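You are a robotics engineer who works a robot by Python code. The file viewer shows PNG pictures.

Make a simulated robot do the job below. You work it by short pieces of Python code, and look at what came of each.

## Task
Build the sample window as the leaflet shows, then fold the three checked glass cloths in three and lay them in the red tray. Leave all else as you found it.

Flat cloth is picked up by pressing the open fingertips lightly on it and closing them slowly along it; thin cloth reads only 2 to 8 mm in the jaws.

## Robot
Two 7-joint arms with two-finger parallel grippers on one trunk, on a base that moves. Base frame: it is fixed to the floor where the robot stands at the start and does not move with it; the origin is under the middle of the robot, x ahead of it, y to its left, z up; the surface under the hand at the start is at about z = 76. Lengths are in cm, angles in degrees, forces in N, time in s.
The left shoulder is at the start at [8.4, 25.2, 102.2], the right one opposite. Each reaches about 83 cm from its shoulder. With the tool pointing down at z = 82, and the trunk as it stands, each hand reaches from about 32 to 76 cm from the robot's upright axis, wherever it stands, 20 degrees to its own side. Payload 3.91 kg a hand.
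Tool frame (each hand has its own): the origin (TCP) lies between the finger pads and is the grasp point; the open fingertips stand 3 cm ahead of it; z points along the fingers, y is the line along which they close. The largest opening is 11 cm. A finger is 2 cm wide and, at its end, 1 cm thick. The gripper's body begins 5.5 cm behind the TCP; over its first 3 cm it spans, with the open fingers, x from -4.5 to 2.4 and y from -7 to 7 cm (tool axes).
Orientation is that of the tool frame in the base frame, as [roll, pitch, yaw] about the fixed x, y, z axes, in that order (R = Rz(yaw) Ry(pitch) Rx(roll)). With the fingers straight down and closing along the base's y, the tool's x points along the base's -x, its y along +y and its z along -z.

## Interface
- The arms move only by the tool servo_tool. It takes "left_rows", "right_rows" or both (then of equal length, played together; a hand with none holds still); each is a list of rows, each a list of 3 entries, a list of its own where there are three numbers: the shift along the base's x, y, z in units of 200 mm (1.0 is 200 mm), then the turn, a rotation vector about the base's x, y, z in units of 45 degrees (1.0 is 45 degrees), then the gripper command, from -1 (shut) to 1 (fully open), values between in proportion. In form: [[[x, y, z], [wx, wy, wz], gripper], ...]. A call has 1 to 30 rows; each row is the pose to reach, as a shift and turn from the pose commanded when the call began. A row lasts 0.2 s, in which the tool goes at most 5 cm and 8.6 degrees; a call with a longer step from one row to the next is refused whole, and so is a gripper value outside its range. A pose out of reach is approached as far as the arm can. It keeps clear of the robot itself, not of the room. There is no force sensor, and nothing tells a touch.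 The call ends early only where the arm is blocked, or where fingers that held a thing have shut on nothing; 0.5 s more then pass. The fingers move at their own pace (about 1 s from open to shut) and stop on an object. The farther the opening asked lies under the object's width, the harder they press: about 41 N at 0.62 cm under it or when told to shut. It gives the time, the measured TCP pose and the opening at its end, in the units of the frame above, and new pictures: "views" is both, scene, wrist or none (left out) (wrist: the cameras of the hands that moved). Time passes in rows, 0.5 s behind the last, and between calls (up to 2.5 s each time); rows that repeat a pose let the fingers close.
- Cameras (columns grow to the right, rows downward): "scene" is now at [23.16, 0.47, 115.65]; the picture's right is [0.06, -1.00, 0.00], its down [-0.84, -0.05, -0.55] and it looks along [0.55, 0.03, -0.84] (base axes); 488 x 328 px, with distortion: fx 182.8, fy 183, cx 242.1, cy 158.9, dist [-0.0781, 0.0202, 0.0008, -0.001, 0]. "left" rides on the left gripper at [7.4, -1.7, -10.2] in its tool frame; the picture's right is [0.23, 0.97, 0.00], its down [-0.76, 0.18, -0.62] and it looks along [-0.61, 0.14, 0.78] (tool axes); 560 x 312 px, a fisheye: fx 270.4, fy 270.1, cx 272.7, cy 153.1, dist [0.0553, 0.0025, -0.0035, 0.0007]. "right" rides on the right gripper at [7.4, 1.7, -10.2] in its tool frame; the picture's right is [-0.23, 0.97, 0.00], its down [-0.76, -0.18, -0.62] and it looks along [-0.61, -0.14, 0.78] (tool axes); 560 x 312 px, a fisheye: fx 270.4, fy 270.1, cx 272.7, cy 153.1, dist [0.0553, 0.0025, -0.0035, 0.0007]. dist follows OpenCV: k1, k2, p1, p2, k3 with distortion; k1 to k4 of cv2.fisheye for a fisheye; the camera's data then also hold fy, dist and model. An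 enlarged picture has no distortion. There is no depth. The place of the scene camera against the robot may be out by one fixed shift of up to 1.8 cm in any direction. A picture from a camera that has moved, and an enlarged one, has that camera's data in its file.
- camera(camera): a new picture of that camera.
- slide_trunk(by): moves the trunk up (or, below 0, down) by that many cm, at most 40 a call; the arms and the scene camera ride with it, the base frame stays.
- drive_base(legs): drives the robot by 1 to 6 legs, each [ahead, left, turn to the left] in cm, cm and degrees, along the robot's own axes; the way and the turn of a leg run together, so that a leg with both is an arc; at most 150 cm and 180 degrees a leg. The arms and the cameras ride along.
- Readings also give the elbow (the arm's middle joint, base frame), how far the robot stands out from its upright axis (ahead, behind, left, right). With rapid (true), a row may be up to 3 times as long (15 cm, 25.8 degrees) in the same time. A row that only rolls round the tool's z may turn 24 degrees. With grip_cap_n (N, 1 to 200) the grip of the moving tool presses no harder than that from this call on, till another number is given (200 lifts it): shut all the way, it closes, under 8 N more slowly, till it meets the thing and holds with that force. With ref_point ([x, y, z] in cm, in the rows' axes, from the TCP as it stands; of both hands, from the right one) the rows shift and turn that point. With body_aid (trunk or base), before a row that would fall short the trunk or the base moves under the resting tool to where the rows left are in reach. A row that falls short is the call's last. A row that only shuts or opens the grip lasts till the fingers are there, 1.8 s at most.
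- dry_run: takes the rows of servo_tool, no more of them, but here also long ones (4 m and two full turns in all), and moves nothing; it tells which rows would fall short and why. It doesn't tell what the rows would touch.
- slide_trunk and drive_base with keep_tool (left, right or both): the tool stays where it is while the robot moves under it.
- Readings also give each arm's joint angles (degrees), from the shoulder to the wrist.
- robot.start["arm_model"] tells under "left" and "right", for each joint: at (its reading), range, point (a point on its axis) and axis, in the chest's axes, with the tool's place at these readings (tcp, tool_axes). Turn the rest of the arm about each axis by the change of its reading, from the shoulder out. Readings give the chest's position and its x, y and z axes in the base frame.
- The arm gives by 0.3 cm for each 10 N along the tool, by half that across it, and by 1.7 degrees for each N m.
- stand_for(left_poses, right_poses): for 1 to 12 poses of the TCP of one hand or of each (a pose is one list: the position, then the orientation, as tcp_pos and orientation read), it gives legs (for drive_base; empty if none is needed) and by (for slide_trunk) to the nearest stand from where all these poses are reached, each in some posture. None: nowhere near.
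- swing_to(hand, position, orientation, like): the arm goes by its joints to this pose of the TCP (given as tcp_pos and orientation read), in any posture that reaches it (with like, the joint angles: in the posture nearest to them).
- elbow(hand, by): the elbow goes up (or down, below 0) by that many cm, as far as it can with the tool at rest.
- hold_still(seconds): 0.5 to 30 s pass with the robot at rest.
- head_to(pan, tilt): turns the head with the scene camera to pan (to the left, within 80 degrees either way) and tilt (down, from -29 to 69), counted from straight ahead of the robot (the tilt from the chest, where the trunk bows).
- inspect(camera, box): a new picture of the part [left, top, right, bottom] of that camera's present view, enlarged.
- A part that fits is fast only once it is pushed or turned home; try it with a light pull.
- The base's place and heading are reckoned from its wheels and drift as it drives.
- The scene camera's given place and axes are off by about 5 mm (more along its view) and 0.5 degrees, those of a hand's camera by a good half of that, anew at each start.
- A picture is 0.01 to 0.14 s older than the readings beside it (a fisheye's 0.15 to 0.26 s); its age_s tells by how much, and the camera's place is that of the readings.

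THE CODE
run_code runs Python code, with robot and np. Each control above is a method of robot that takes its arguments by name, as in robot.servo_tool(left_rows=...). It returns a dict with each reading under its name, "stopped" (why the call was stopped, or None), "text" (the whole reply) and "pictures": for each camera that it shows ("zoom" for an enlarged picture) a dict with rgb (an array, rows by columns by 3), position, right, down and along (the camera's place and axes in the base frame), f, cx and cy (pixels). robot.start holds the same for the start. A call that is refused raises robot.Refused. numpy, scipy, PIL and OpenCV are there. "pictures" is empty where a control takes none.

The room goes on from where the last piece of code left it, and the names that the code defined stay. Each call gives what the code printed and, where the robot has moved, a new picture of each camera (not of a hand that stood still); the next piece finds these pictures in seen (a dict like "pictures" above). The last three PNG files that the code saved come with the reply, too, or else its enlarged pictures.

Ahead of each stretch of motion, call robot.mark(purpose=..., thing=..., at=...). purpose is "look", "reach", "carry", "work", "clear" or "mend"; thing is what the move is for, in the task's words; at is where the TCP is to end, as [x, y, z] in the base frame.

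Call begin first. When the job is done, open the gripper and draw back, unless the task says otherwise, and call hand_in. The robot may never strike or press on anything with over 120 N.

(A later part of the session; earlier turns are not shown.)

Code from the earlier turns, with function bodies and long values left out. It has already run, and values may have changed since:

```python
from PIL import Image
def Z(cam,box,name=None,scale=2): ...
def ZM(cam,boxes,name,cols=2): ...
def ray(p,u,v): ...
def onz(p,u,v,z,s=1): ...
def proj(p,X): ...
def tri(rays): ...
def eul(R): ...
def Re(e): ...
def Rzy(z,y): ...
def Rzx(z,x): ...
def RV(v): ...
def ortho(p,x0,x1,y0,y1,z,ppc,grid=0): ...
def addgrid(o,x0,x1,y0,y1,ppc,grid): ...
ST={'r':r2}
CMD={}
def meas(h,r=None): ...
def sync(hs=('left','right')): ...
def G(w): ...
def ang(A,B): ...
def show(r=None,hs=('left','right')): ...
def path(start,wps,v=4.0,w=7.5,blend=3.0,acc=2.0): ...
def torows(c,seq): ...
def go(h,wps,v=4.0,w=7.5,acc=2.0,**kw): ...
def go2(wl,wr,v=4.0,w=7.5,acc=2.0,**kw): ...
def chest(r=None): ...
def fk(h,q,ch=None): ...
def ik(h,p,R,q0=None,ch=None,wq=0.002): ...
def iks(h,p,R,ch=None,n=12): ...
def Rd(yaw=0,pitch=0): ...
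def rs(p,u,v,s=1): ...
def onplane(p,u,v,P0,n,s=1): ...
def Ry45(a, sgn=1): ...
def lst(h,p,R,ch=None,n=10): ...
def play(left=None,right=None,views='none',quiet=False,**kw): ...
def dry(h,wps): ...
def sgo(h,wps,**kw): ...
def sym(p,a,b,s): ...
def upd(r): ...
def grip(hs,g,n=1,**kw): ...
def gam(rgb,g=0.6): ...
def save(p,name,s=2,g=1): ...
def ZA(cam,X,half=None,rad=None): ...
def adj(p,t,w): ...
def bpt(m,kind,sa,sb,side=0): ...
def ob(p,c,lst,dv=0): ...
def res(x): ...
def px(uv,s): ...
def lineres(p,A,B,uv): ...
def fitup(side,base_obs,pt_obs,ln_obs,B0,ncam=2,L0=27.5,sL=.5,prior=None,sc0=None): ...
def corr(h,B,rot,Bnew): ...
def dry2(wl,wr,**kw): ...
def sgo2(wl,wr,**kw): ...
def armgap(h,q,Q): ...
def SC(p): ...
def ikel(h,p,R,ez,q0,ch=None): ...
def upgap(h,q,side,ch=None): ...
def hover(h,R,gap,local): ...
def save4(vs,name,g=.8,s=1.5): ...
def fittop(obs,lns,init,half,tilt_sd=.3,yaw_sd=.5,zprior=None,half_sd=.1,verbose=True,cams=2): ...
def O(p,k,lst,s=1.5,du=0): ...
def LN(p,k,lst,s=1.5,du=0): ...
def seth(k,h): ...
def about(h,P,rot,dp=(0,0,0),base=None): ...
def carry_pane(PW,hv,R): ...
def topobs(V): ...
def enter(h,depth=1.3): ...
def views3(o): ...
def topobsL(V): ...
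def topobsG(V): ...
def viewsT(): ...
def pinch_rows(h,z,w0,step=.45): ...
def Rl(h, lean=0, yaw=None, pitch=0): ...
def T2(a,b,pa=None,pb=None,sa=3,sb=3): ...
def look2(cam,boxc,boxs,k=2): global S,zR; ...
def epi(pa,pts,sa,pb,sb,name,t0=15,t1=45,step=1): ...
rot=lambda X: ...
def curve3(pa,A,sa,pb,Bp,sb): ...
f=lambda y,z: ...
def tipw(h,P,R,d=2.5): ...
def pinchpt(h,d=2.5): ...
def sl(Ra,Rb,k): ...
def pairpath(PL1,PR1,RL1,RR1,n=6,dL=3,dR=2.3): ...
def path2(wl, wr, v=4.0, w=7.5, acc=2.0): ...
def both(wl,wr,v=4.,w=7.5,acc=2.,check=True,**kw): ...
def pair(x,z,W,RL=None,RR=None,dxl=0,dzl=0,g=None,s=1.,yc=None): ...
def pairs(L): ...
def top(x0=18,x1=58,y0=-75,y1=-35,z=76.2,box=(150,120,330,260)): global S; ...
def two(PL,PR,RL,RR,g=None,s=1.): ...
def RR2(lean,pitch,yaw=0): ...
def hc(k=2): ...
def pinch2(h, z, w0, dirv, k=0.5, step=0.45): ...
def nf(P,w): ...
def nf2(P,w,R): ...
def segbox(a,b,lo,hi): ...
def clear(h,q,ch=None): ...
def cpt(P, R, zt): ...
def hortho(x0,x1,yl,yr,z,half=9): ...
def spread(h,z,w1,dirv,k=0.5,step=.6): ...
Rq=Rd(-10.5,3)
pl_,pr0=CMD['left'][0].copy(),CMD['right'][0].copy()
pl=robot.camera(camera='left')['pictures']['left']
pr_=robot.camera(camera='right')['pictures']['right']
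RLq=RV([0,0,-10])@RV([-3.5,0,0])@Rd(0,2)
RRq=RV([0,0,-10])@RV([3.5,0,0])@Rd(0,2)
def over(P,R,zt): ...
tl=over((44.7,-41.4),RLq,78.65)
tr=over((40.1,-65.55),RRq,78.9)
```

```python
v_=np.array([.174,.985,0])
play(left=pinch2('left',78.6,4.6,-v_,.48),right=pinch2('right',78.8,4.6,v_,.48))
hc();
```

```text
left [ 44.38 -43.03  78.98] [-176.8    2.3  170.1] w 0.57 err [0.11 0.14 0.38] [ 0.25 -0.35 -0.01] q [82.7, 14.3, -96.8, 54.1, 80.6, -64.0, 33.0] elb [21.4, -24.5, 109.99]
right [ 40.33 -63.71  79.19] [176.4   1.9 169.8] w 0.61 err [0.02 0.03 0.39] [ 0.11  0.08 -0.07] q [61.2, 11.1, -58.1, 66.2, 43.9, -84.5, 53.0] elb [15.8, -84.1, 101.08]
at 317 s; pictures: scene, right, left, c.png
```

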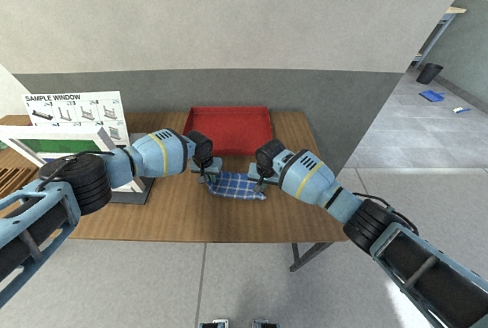

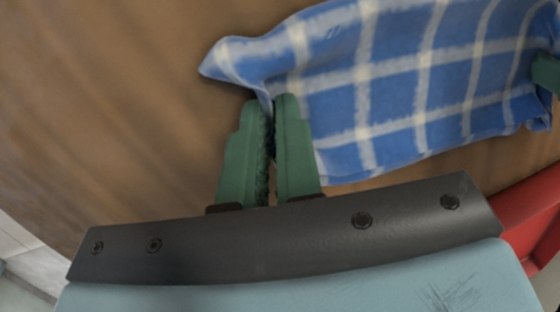

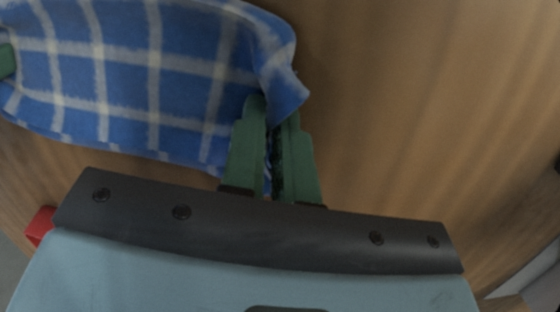

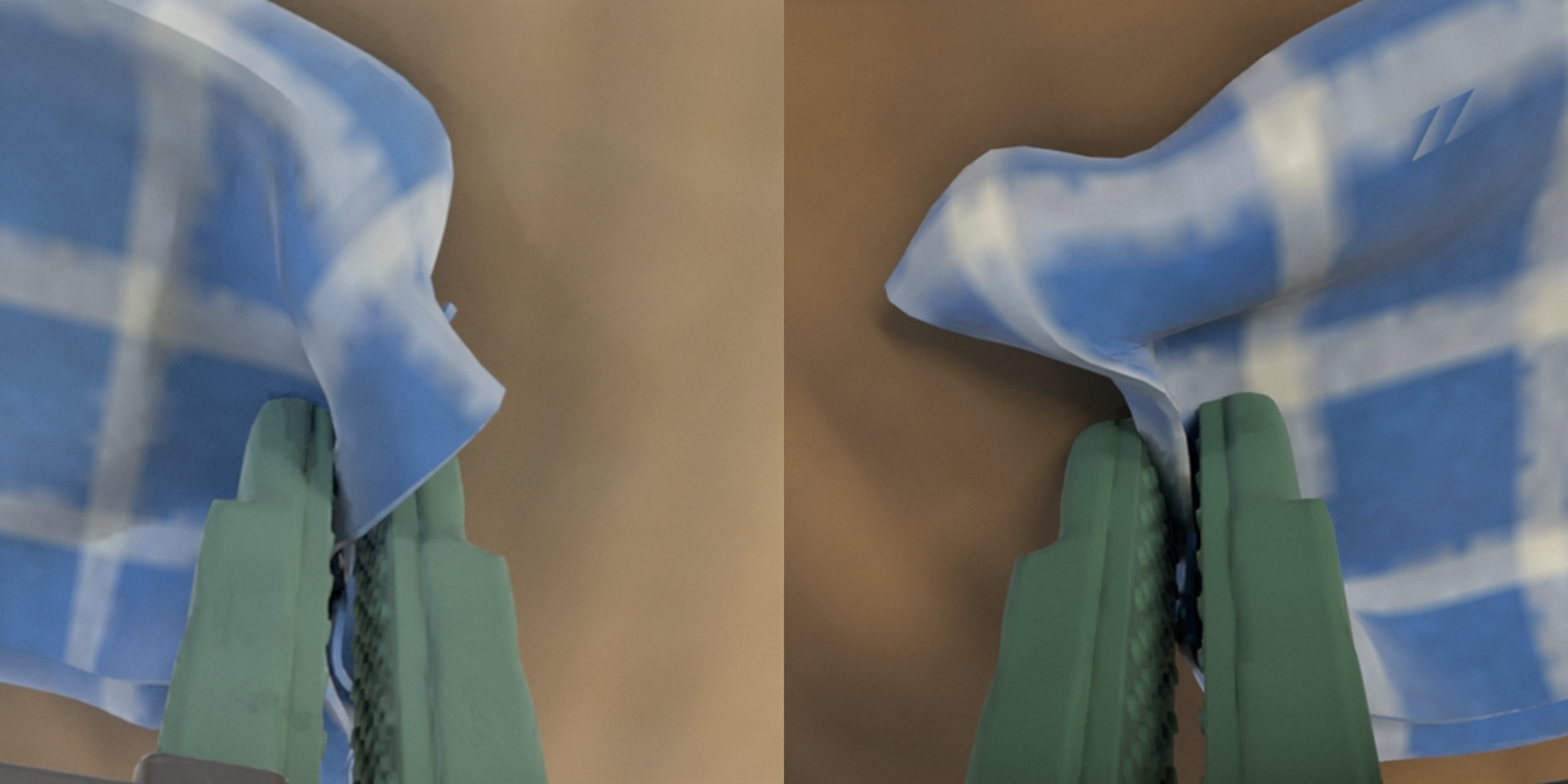

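```python
pl_,pr0=CMD['left'][0].copy(),CMD['right'][0].copy()
robot.mark(purpose='carry',thing='folded blue glass cloth',at=list(np.round(pr0+[4,0,7],1)))
RLc=RV([0,0,-6])@RV([-8,0,0])@Rd(0,5);RRc=RV([0,0,-6])@RV([8,0,0])@Rd(0,5)
both([(pl_+[0,0,1.5],None,None,.5),(pl_+[2,0.2,7.2]+v_*.3,RLc,None,.7)],[(pr0+[0,0,1.3],None,None),(pr0+[3.6,-.2,7]-v_*.3,RRc,None)],v=2.5)
top(28,56,-73,-36);
def hv():
    pl=robot.camera(camera='left')['pictures']['left'];pr_=robot.camera(camera='right')['pictures']['right']
    Image.fromarray(np.vstack([gam(pl['rgb'],.7),pr_['rgb']])).resize((1260,1404),Image.BICUBIC).save('c.png')
hv()
```

```text
left [ 46.33 -42.57  85.82] [-171.9    5.   174.7] w 0.53 err [0.   0.11 0.02] [-0.07 -0.04 -0.  ] q [87.8, 20.0, -93.6, 62.2, 83.5, -65.5, 37.5] elb [21.82, -21.29, 113.31]
right [ 43.9  -64.16  85.87] [172.2   4.9 173.1] w 0.27 err [0.05 0.07 0.07] [-0.22  0.08 -0.22] q [66.6, 13.2, -55.7, 69.0, 48.5, -86.1, 48.5] elb [17.61, -85.41, 103.9]
at 319 s; pictures: scene, right, left, a.png, b.png, c.png
```

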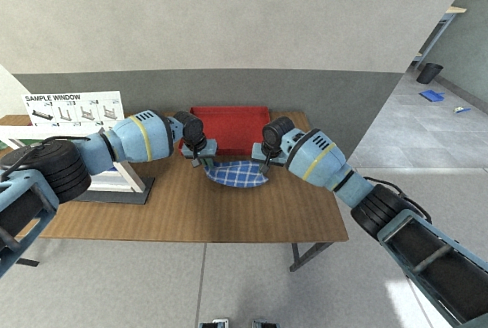

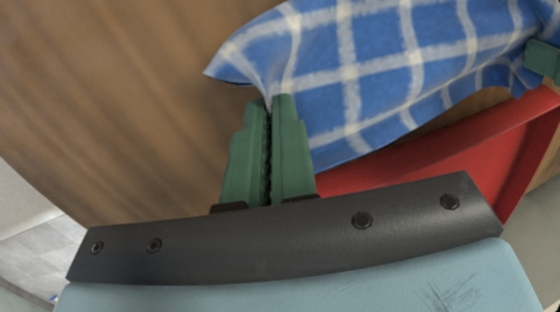

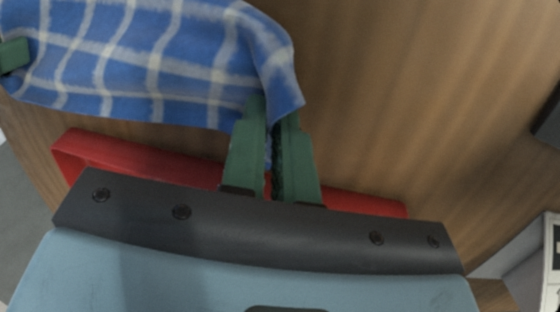

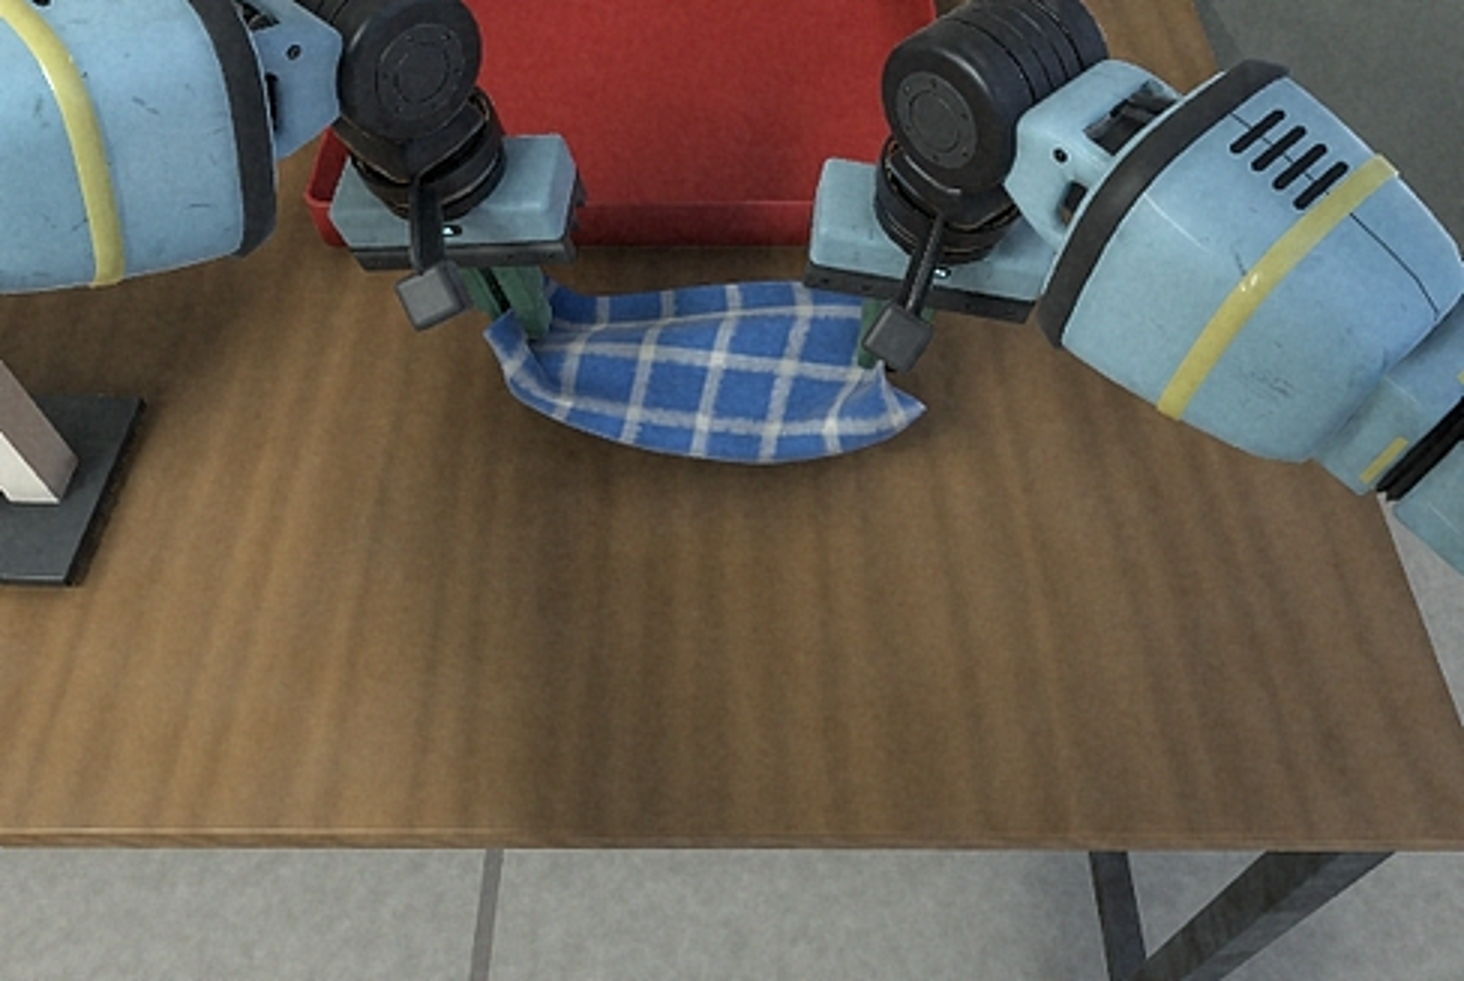

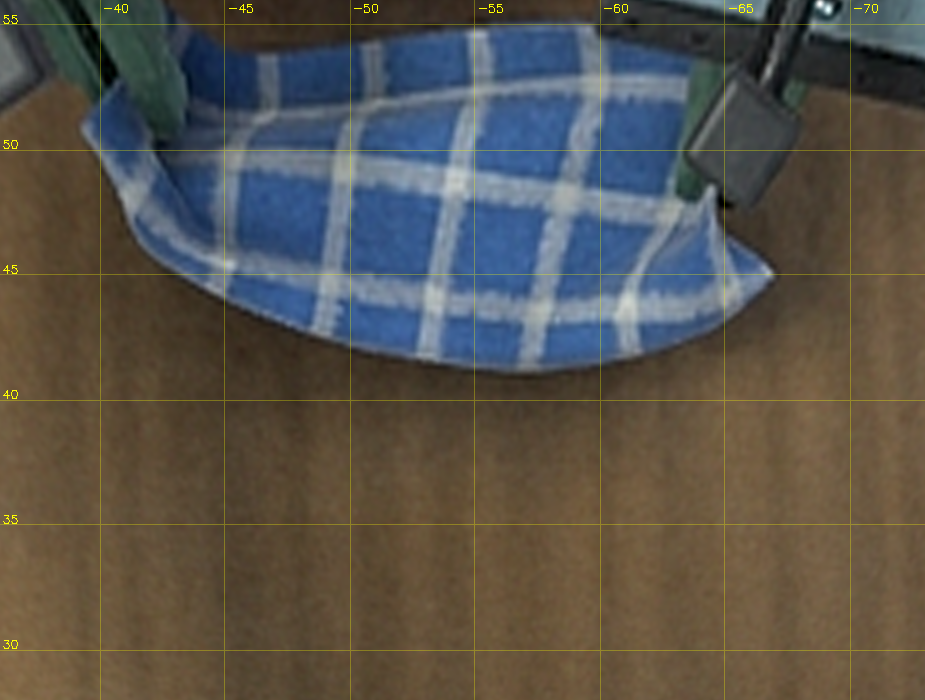

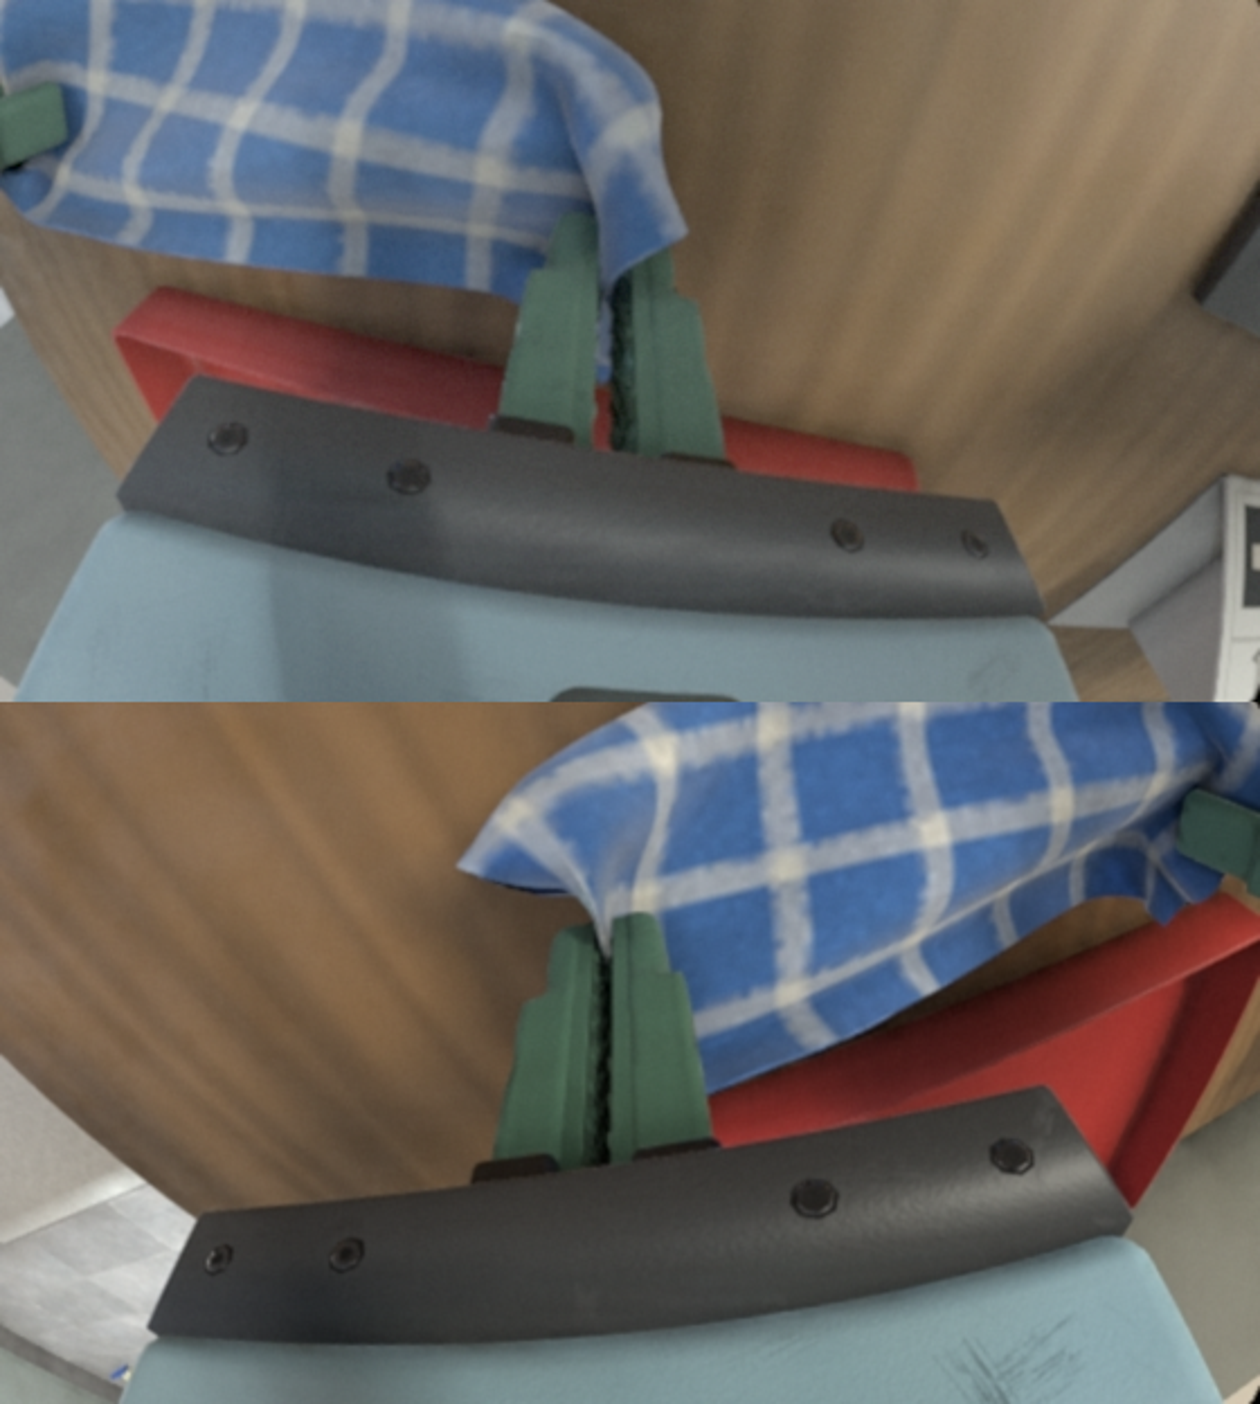

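```python
z1=robot.inspect(camera='right',box=[190,30,310,150])['pictures']['zoom'];save(z1,'a.png',2,.6)
z2=robot.inspect(camera='left',box=[0,0,120,120])['pictures']['zoom'];save(z2,'b.png',2,.6)
z3=ZA('scene',[43,-64,81],half=14);save(z3,'c.png',2,.7)
```

```text
at 319 s; pictures: a.png, b.png, c.png
```

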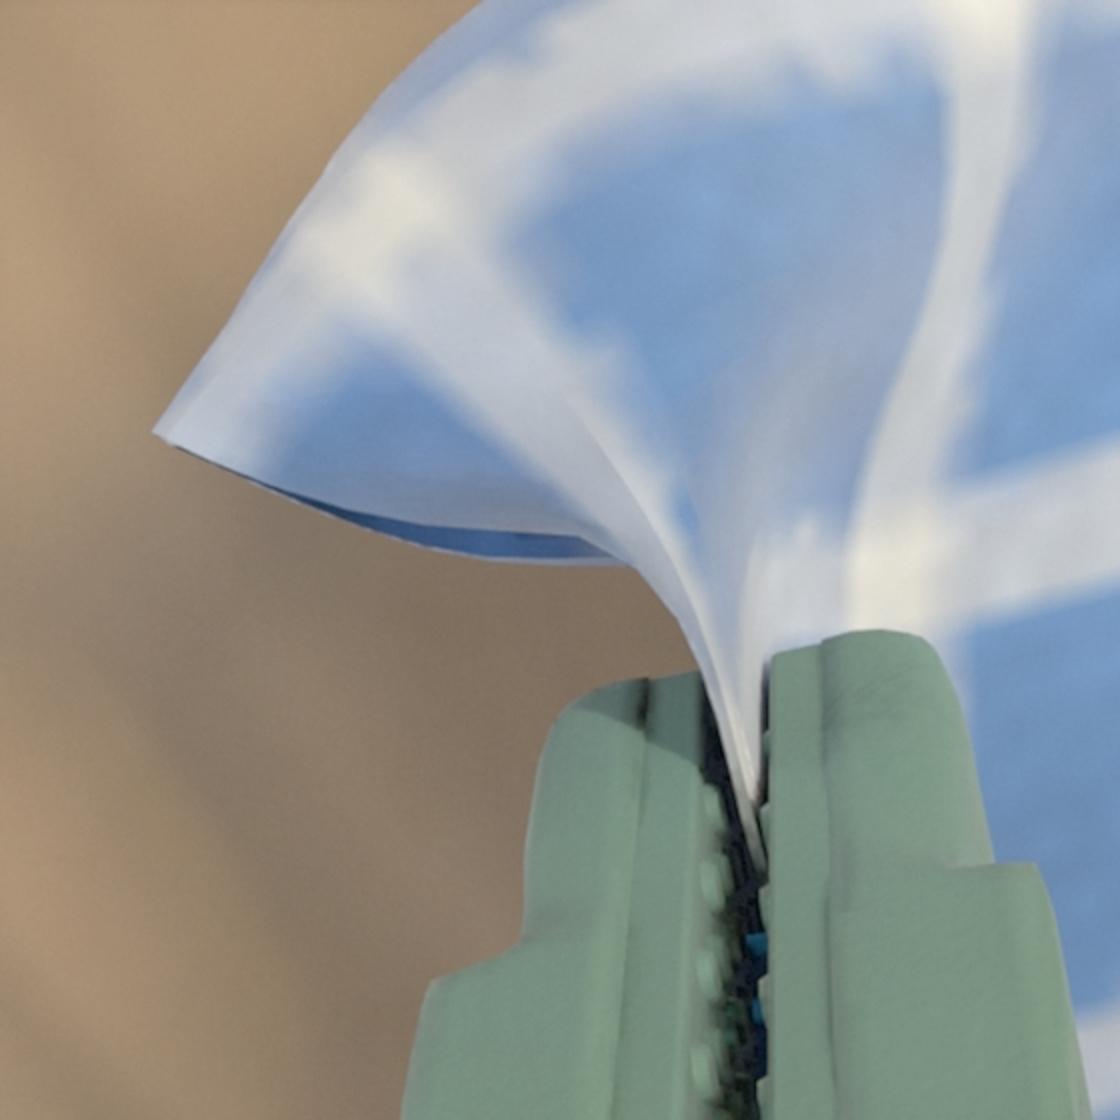

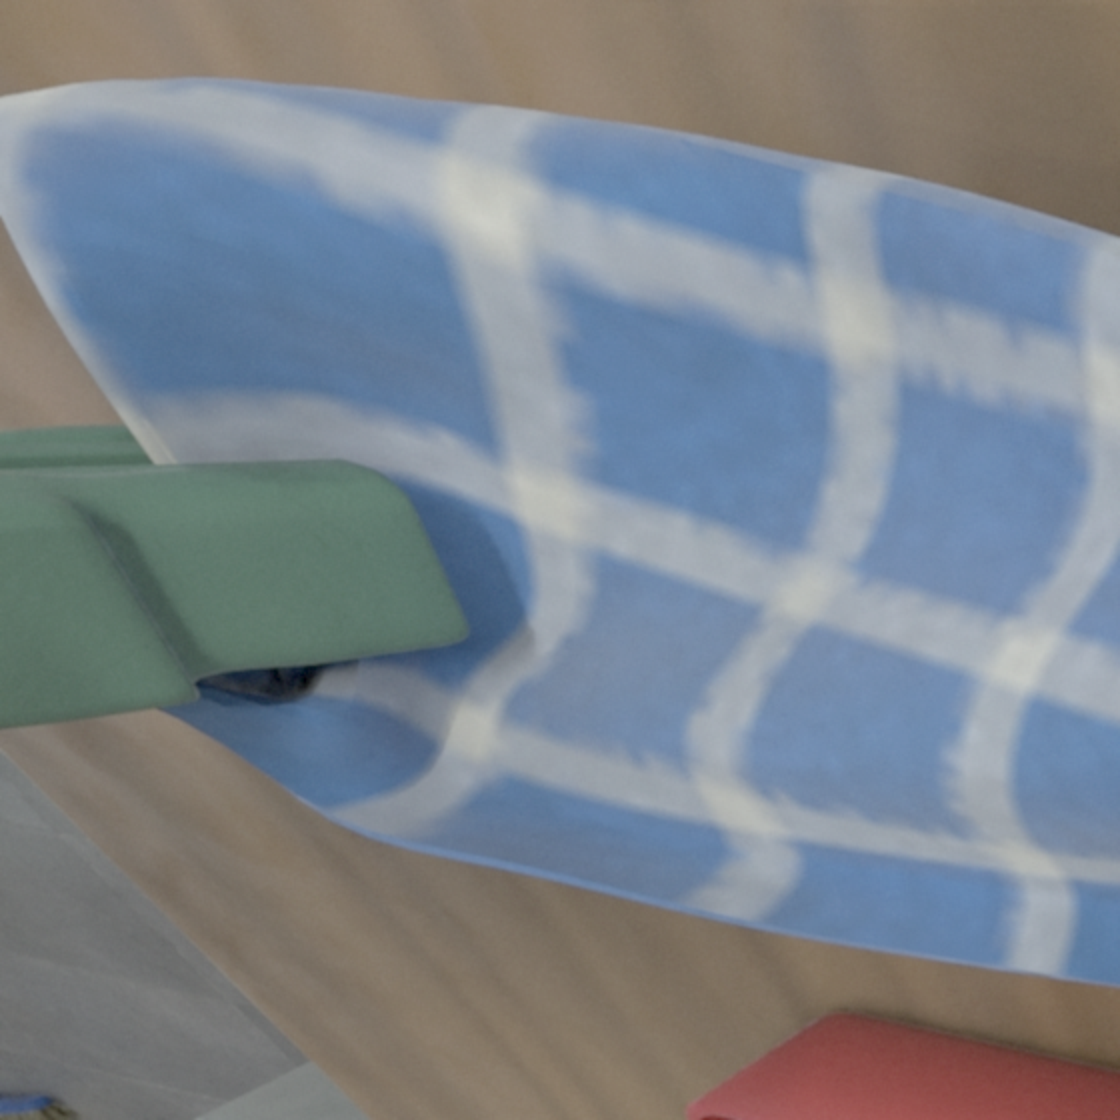

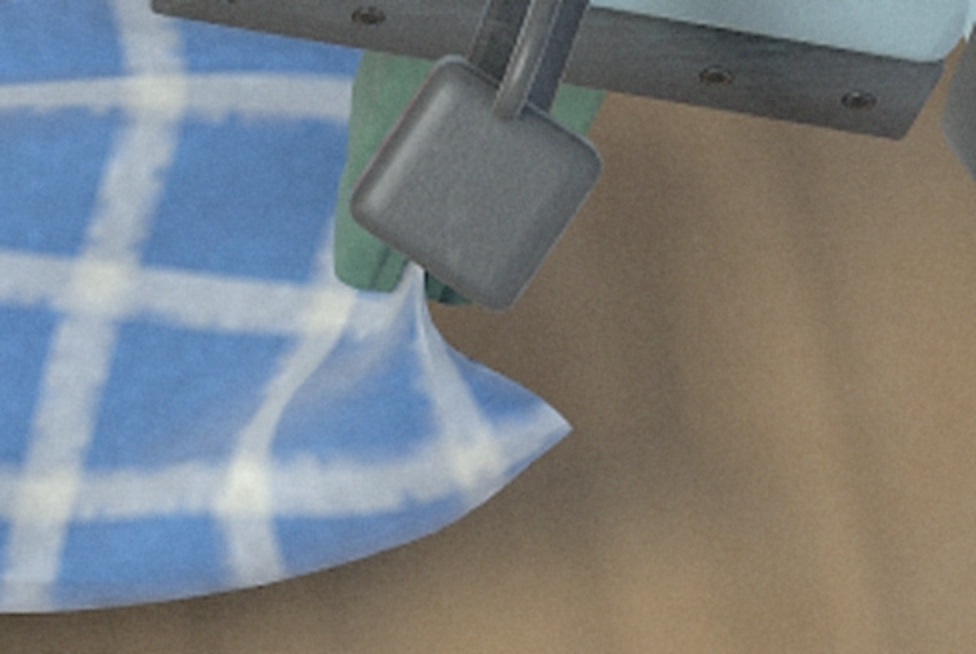

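```python
def RC(lean,pitch,yaw=0): return RV([0,0,yaw])@RV([-lean,0,0])@Rd(0,pitch),RV([0,0,yaw])@RV([lean,0,0])@Rd(0,pitch)
PL,PR=pinchpt('left',3),pinchpt('right',3);W=np.linalg.norm(PL-PR);print(PL,PR,W)
robot.mark(purpose='carry',thing='folded blue glass cloth',at=[53,-64,93])
both(*pairs([two((53,-53+W/2,90),(53,-53-W/2,90),*RC(8,12))]),v=2.5)
top(28,56,-73,-36);hv()
```

```text
[ 46.54 -43.12  82.84] [ 44.16 -63.85  82.84] 20.863334438363665
left [ 52.38 -42.08  92.9 ] [-172.    11.9 -178.5] w 0.53 err [ 0.    0.08 -0.01] [ 0.17 -0.01 -0.16] q [93.4, 17.3, -90.2, 55.3, 81.5, -66.8, 40.0] elb [22.99, -22.9, 116.5]
right [ 52.42 -63.76  92.94] [171.8  11.7 178. ] w 0.27 err [0.04 0.08 0.03] [ 0.03  0.18 -0.3 ] q [79.1, 5.8, -53.5, 49.9, 49.1, -81.8, 34.3] elb [21.5, -81.22, 110.11]
at 322 s; pictures: scene, right, left, a.png, b.png, c.png
```

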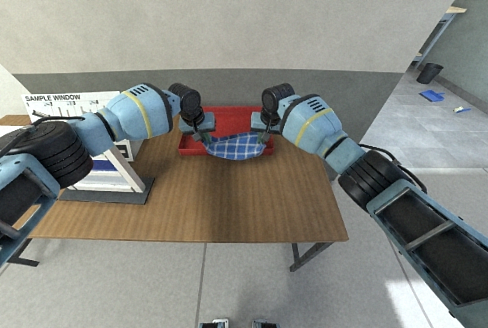

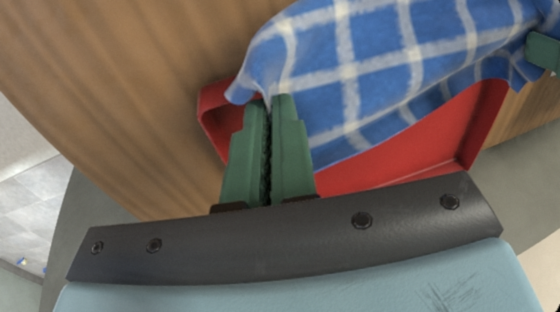

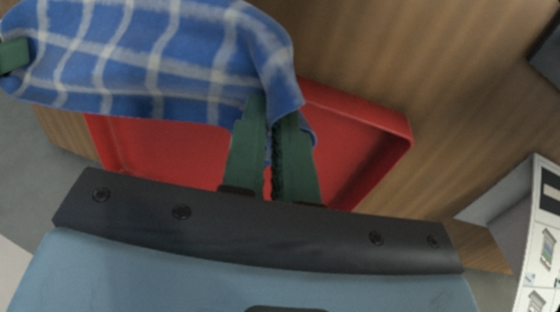

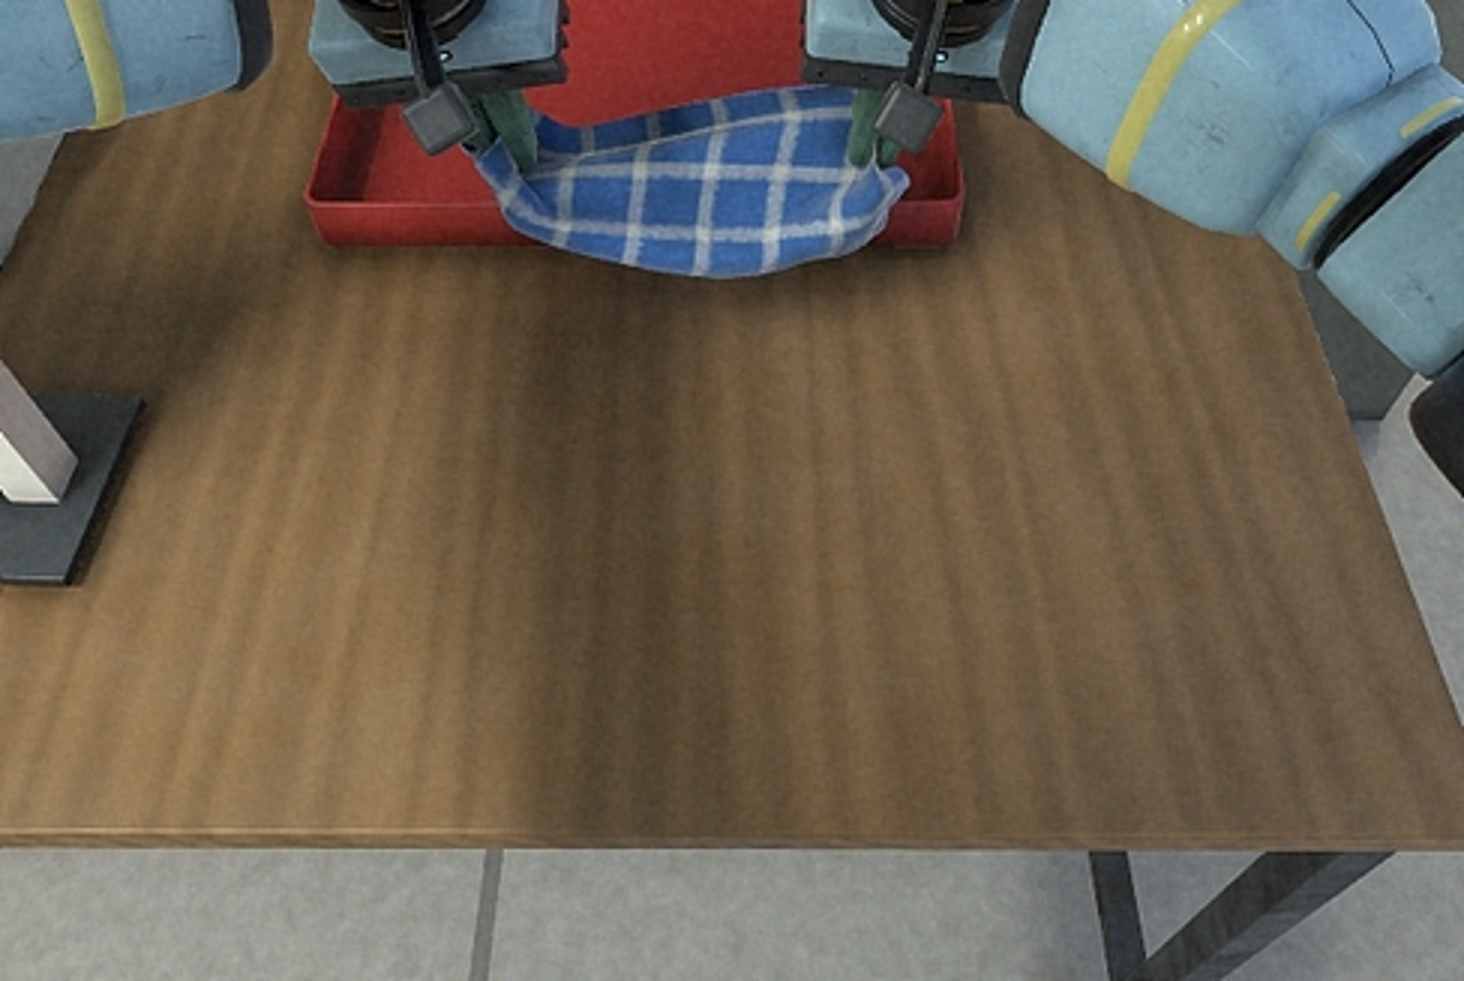

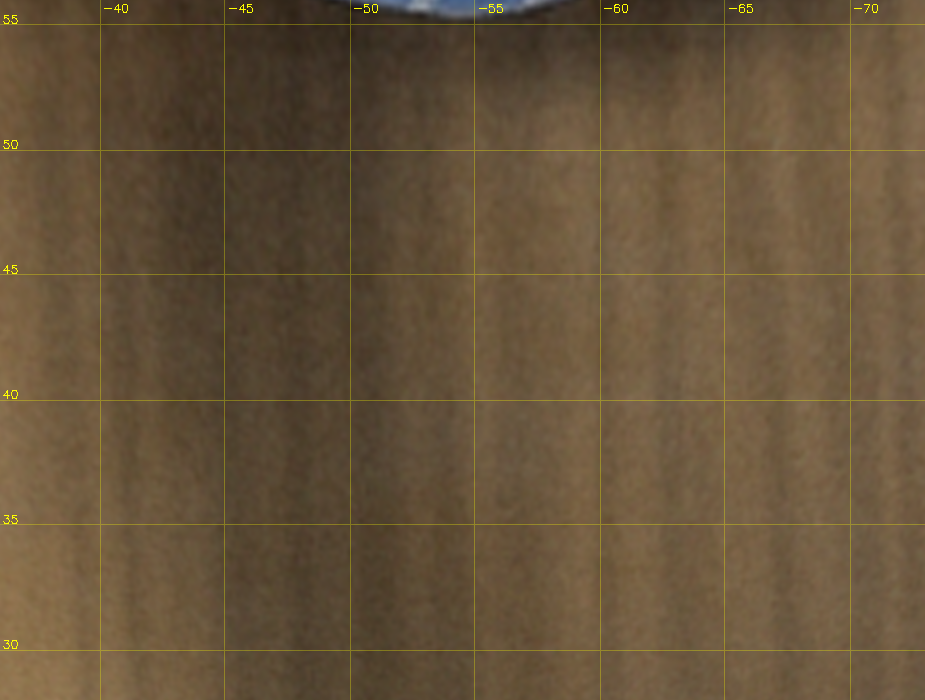

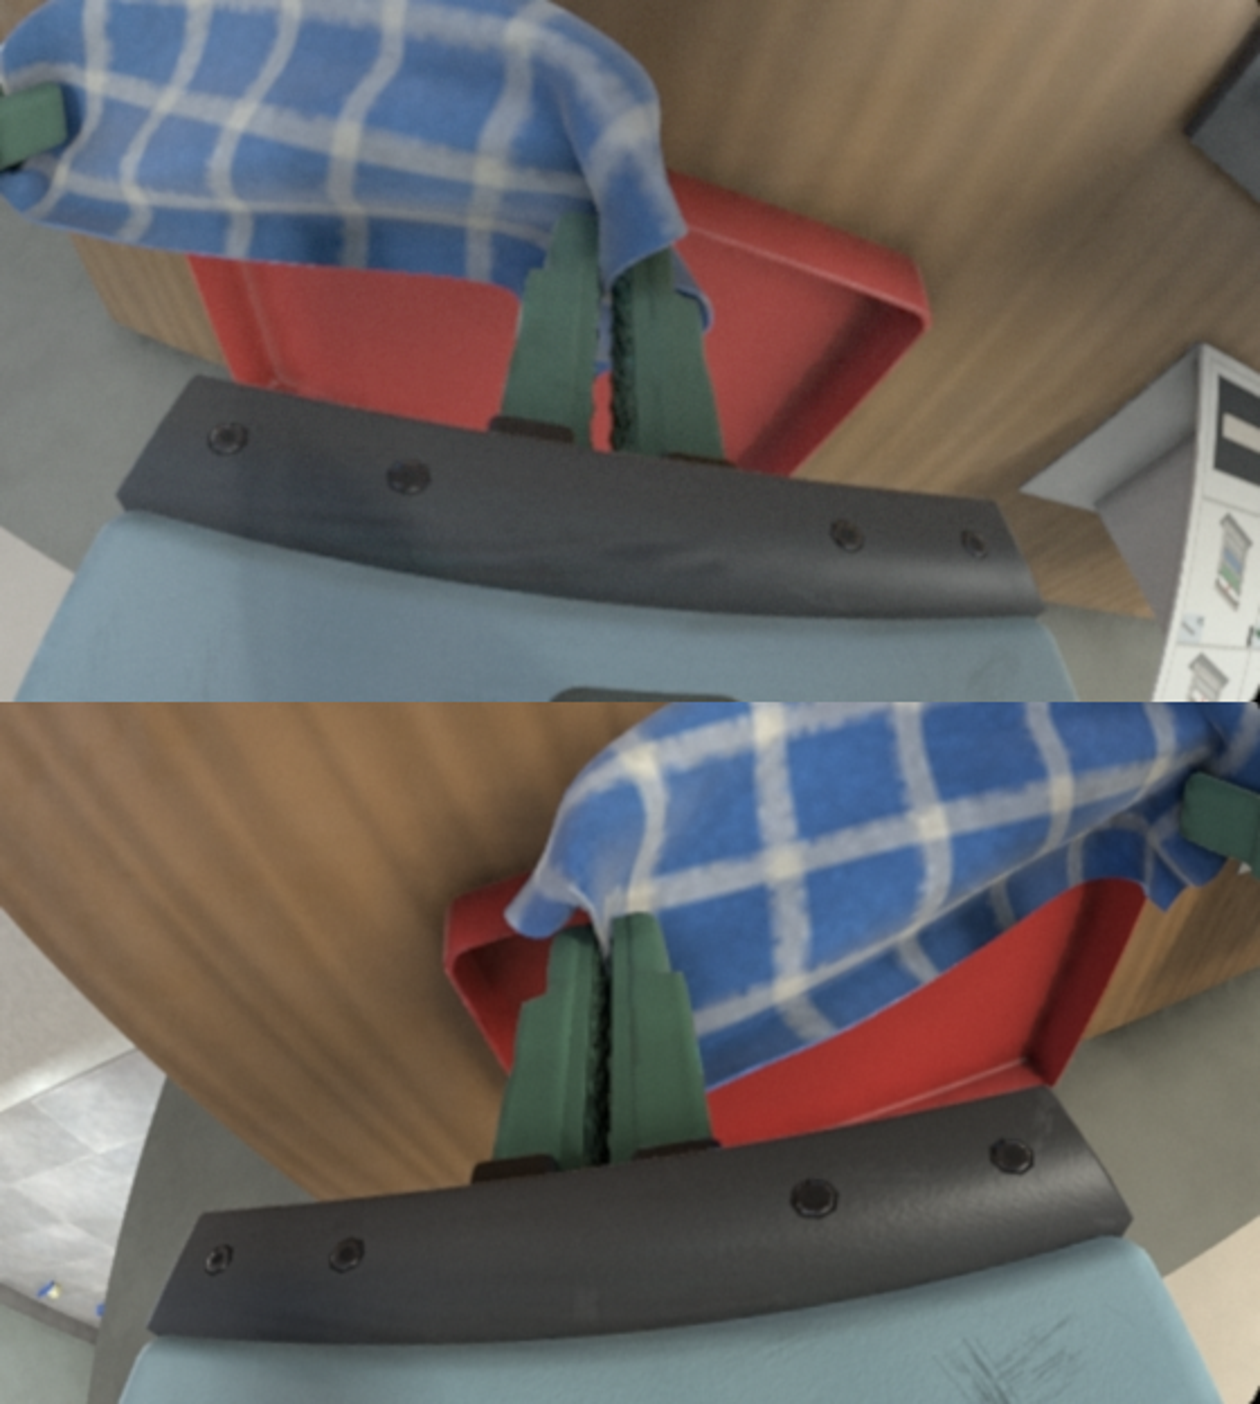

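```python
robot.mark(purpose='carry',thing='folded blue glass cloth',at=[83,-64,93])
both(*pairs([two((57,-53.5+W/2,90),(57,-53.5-W/2,90),*RC(7,28))]),v=2.5)
c_=dict((h,list(CMD[h])) for h in CMD)
r=robot.elbow(hand='left',by=10);ST['r']=r;show();print(r['stopped'])
c0,C0=chest()
for dx in (0,10,15,20,27):
    print(dx,clear('left',r['left_joint angles'],(c0+[dx,0,0],C0)))
```

```text
left [ 55.53 -42.71  92.54] [-171.8   27.8 -176.1] w 0.53 err [-0.06  0.04 -0.09] [-0.25 -0.04  0.06] q [93.8, 18.5, -95.3, 60.7, 67.2, -53.1, 53.2] elb [22.88, -22.23, 116.2]
right [ 55.56 -64.23  92.63] [172.1  27.9 176.3] w 0.27 err [-0.03  0.02  0.  ] [-0.02 -0.13 -0.  ] q [75.9, 8.8, -55.9, 57.0, 38.0, -69.4, 40.4] elb [20.6, -82.9, 108.09]
left [ 55.59 -42.67  92.58] [-172.1   27.7 -176.1] w 0.53 err [-0.    0.08 -0.05] [0.01 0.07 0.2 ] q [114.4, 7.2, -142.4, 60.6, 107.4, -28.9, 54.9] elb [24.19, -27.49, 125.8]
right [ 55.58 -64.2   92.63] [172.2  27.9 176.3] w 0.27 err [-0.01  0.05  0.  ] [-0.11 -0.12 -0.05] q [76.1, 8.7, -55.9, 56.9, 38.1, -69.5, 40.4] elb [20.68, -82.91, 108.1]
None
0 [np.float64(18.5), np.float64(34.8)]
10 [np.float64(18.3), np.float64(31.9)]
15 [np.float64(18.7), np.float64(30.9)]
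20 [np.float64(19.8), np.float64(30.2)]
27 [np.float64(19.5), np.float64(30.0)]
at 325 s; pictures: scene, right, left
```

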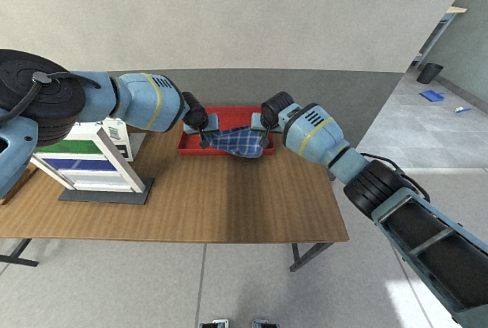

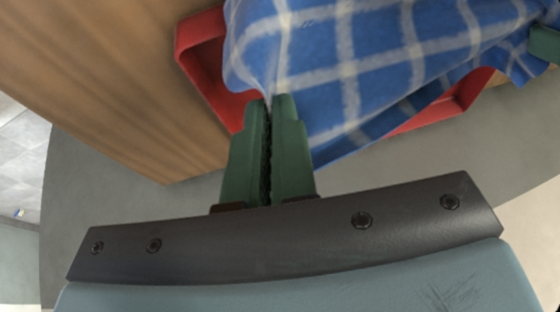

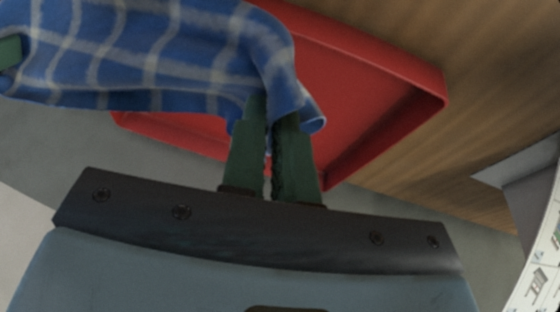

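```python
z3=SC(ZA('scene',[57,-54,86],half=30));save(z3,'a.png',3,.8);hv()
```

```text
at 325 s; pictures: a.png, c.png
```

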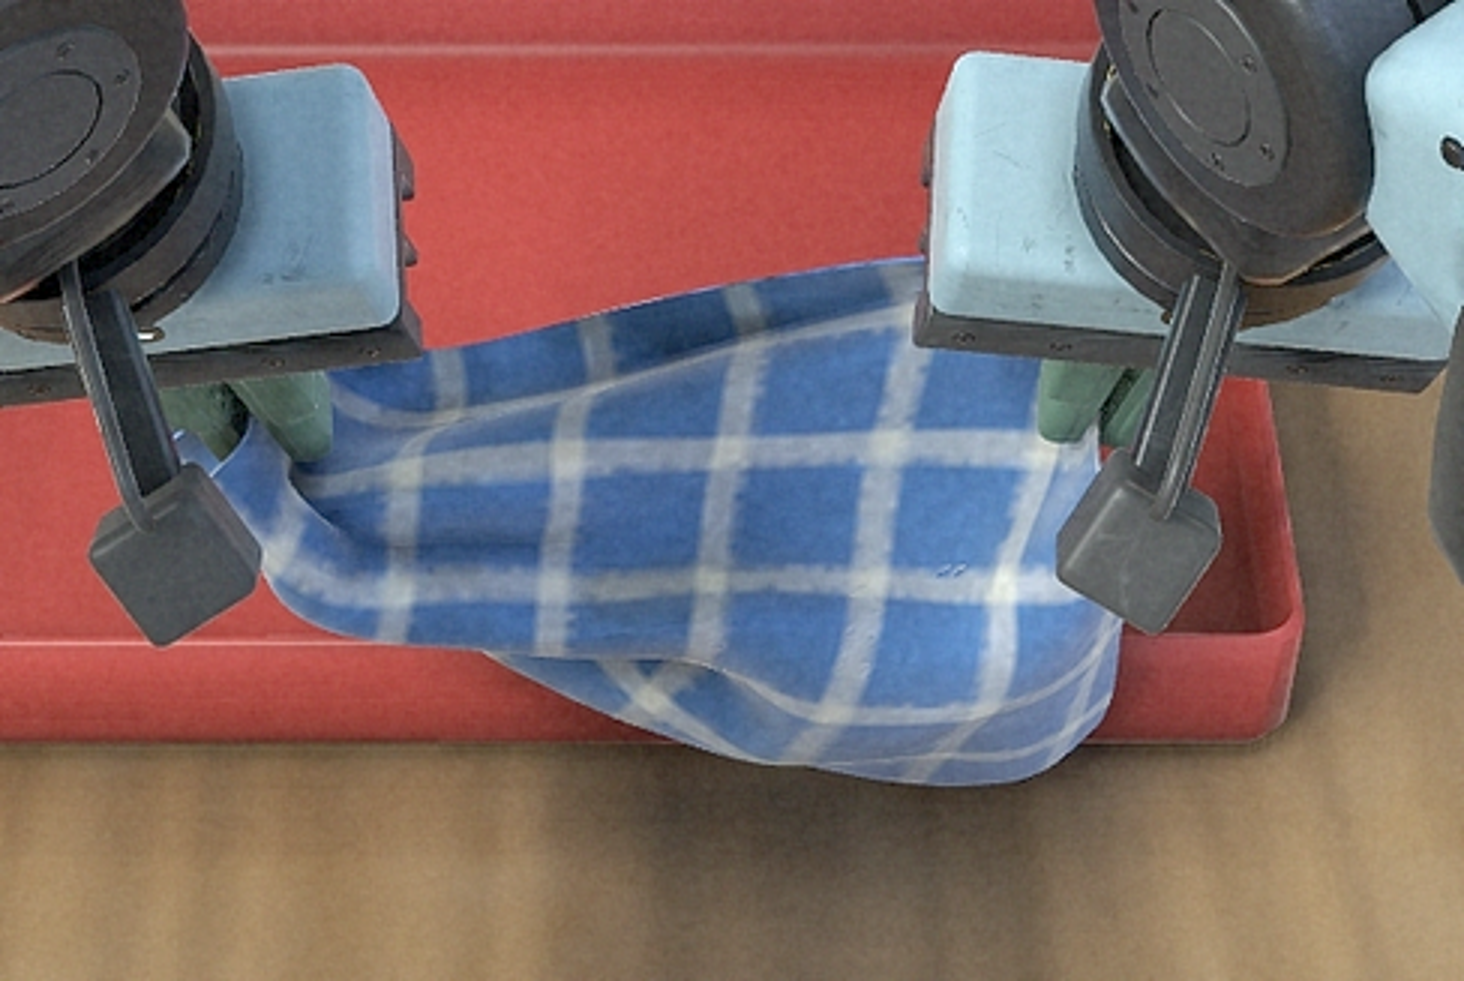

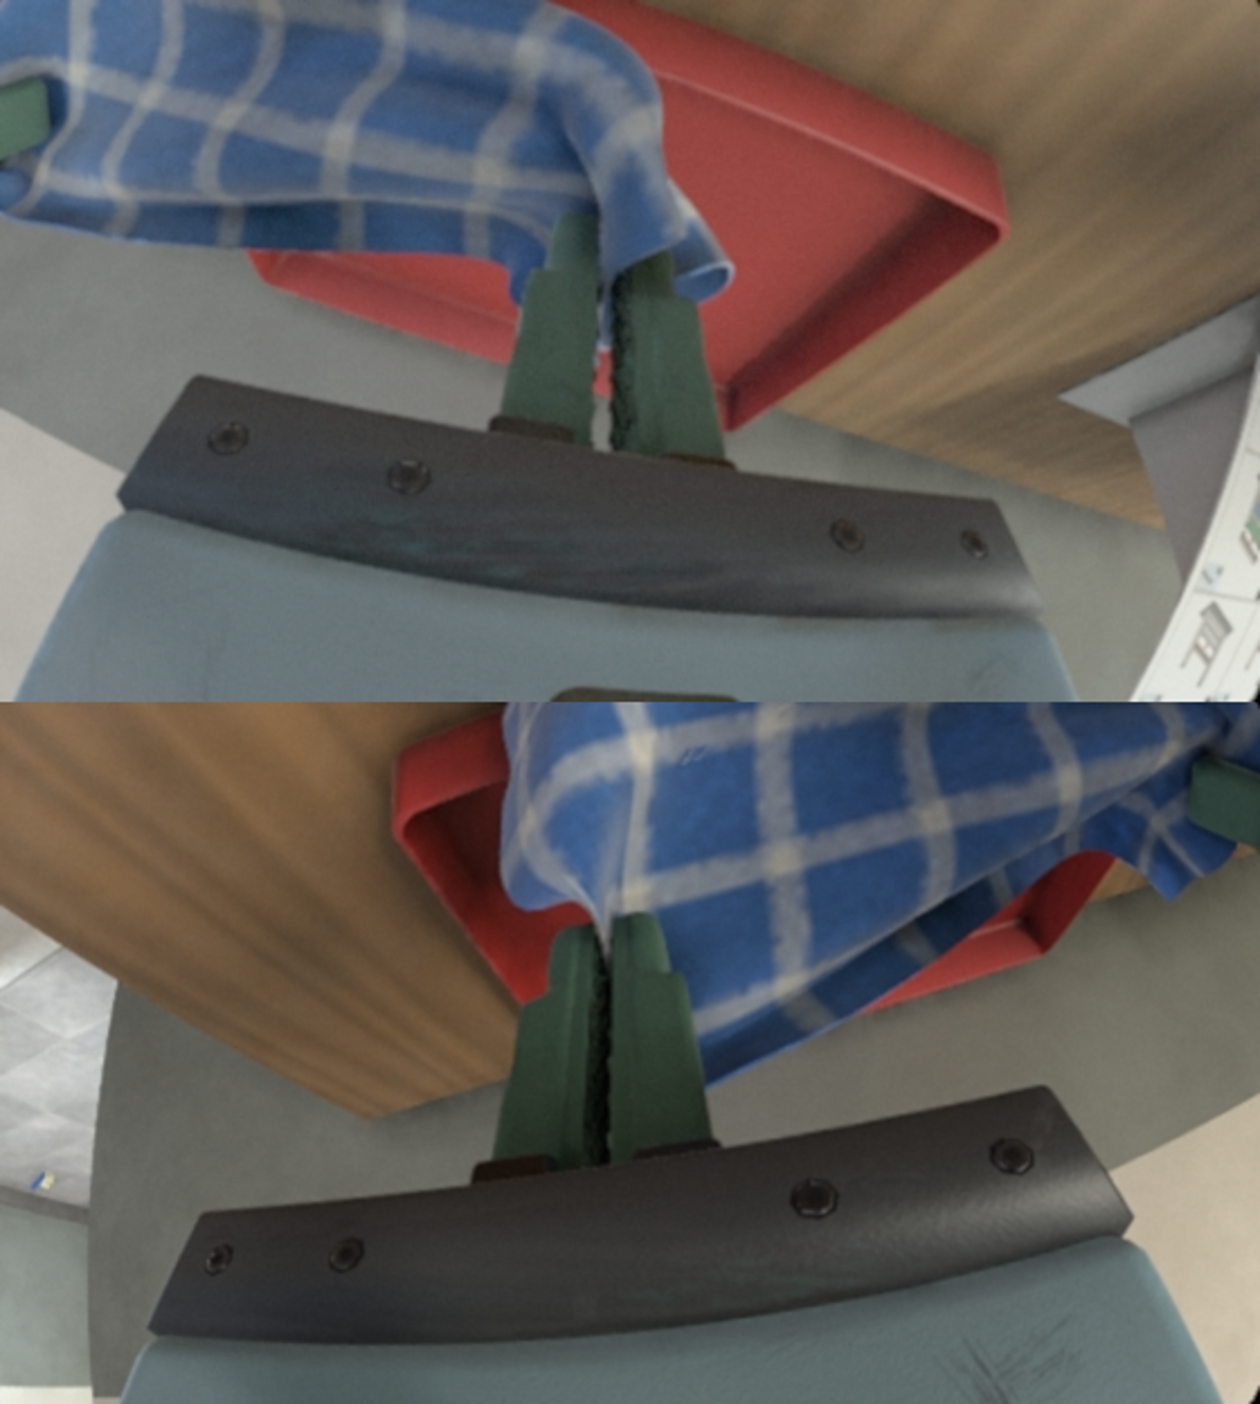

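```python
robot.mark(purpose='mend',thing='blue glass cloth, fold opened at the right end',at=[41,-64,80.5])
yc=-55;W2=W-.3
L=[two((47,yc+W2/2,88),(47,yc-W2/2,88),*RC(7,18)),
   two((37,yc+W2/2,83.5),(36.5,yc-W2/2,83.5),*RC(6,8)),
   two((37,yc+W2/2,81),(36.5,yc-W2/2,81.5),*RC(5,4),s=.7),
   two((40,yc+W2/2,77.2),(40.5,yc-W2/2,77.6),*RC(4,2),s=.6)]
both(*pairs(L),v=2.5)
top(24,56,-73,-36);hv()
```

```text
left [ 39.8  -44.42  80.2 ] [-175.9    2.2 -179.8] w 0.53 err [-0.1   0.09  0.01] [-0.1  -0.21  0.06] q [97.3, 15.5, -123.1, 72.3, 94.1, -49.7, 57.9] elb [23.29, -23.4, 116.92]
right [ 40.36 -65.42  80.6 ] [176.1   1.9 179.9] w 0.27 err [-0.04  0.07  0.01] [-0.1   0.1   0.04] q [62.9, 15.1, -60.0, 70.0, 48.4, -85.2, 43.8] elb [16.1, -86.39, 102.01]
at 329 s; pictures: scene, right, left, a.png, b.png, c.png
```

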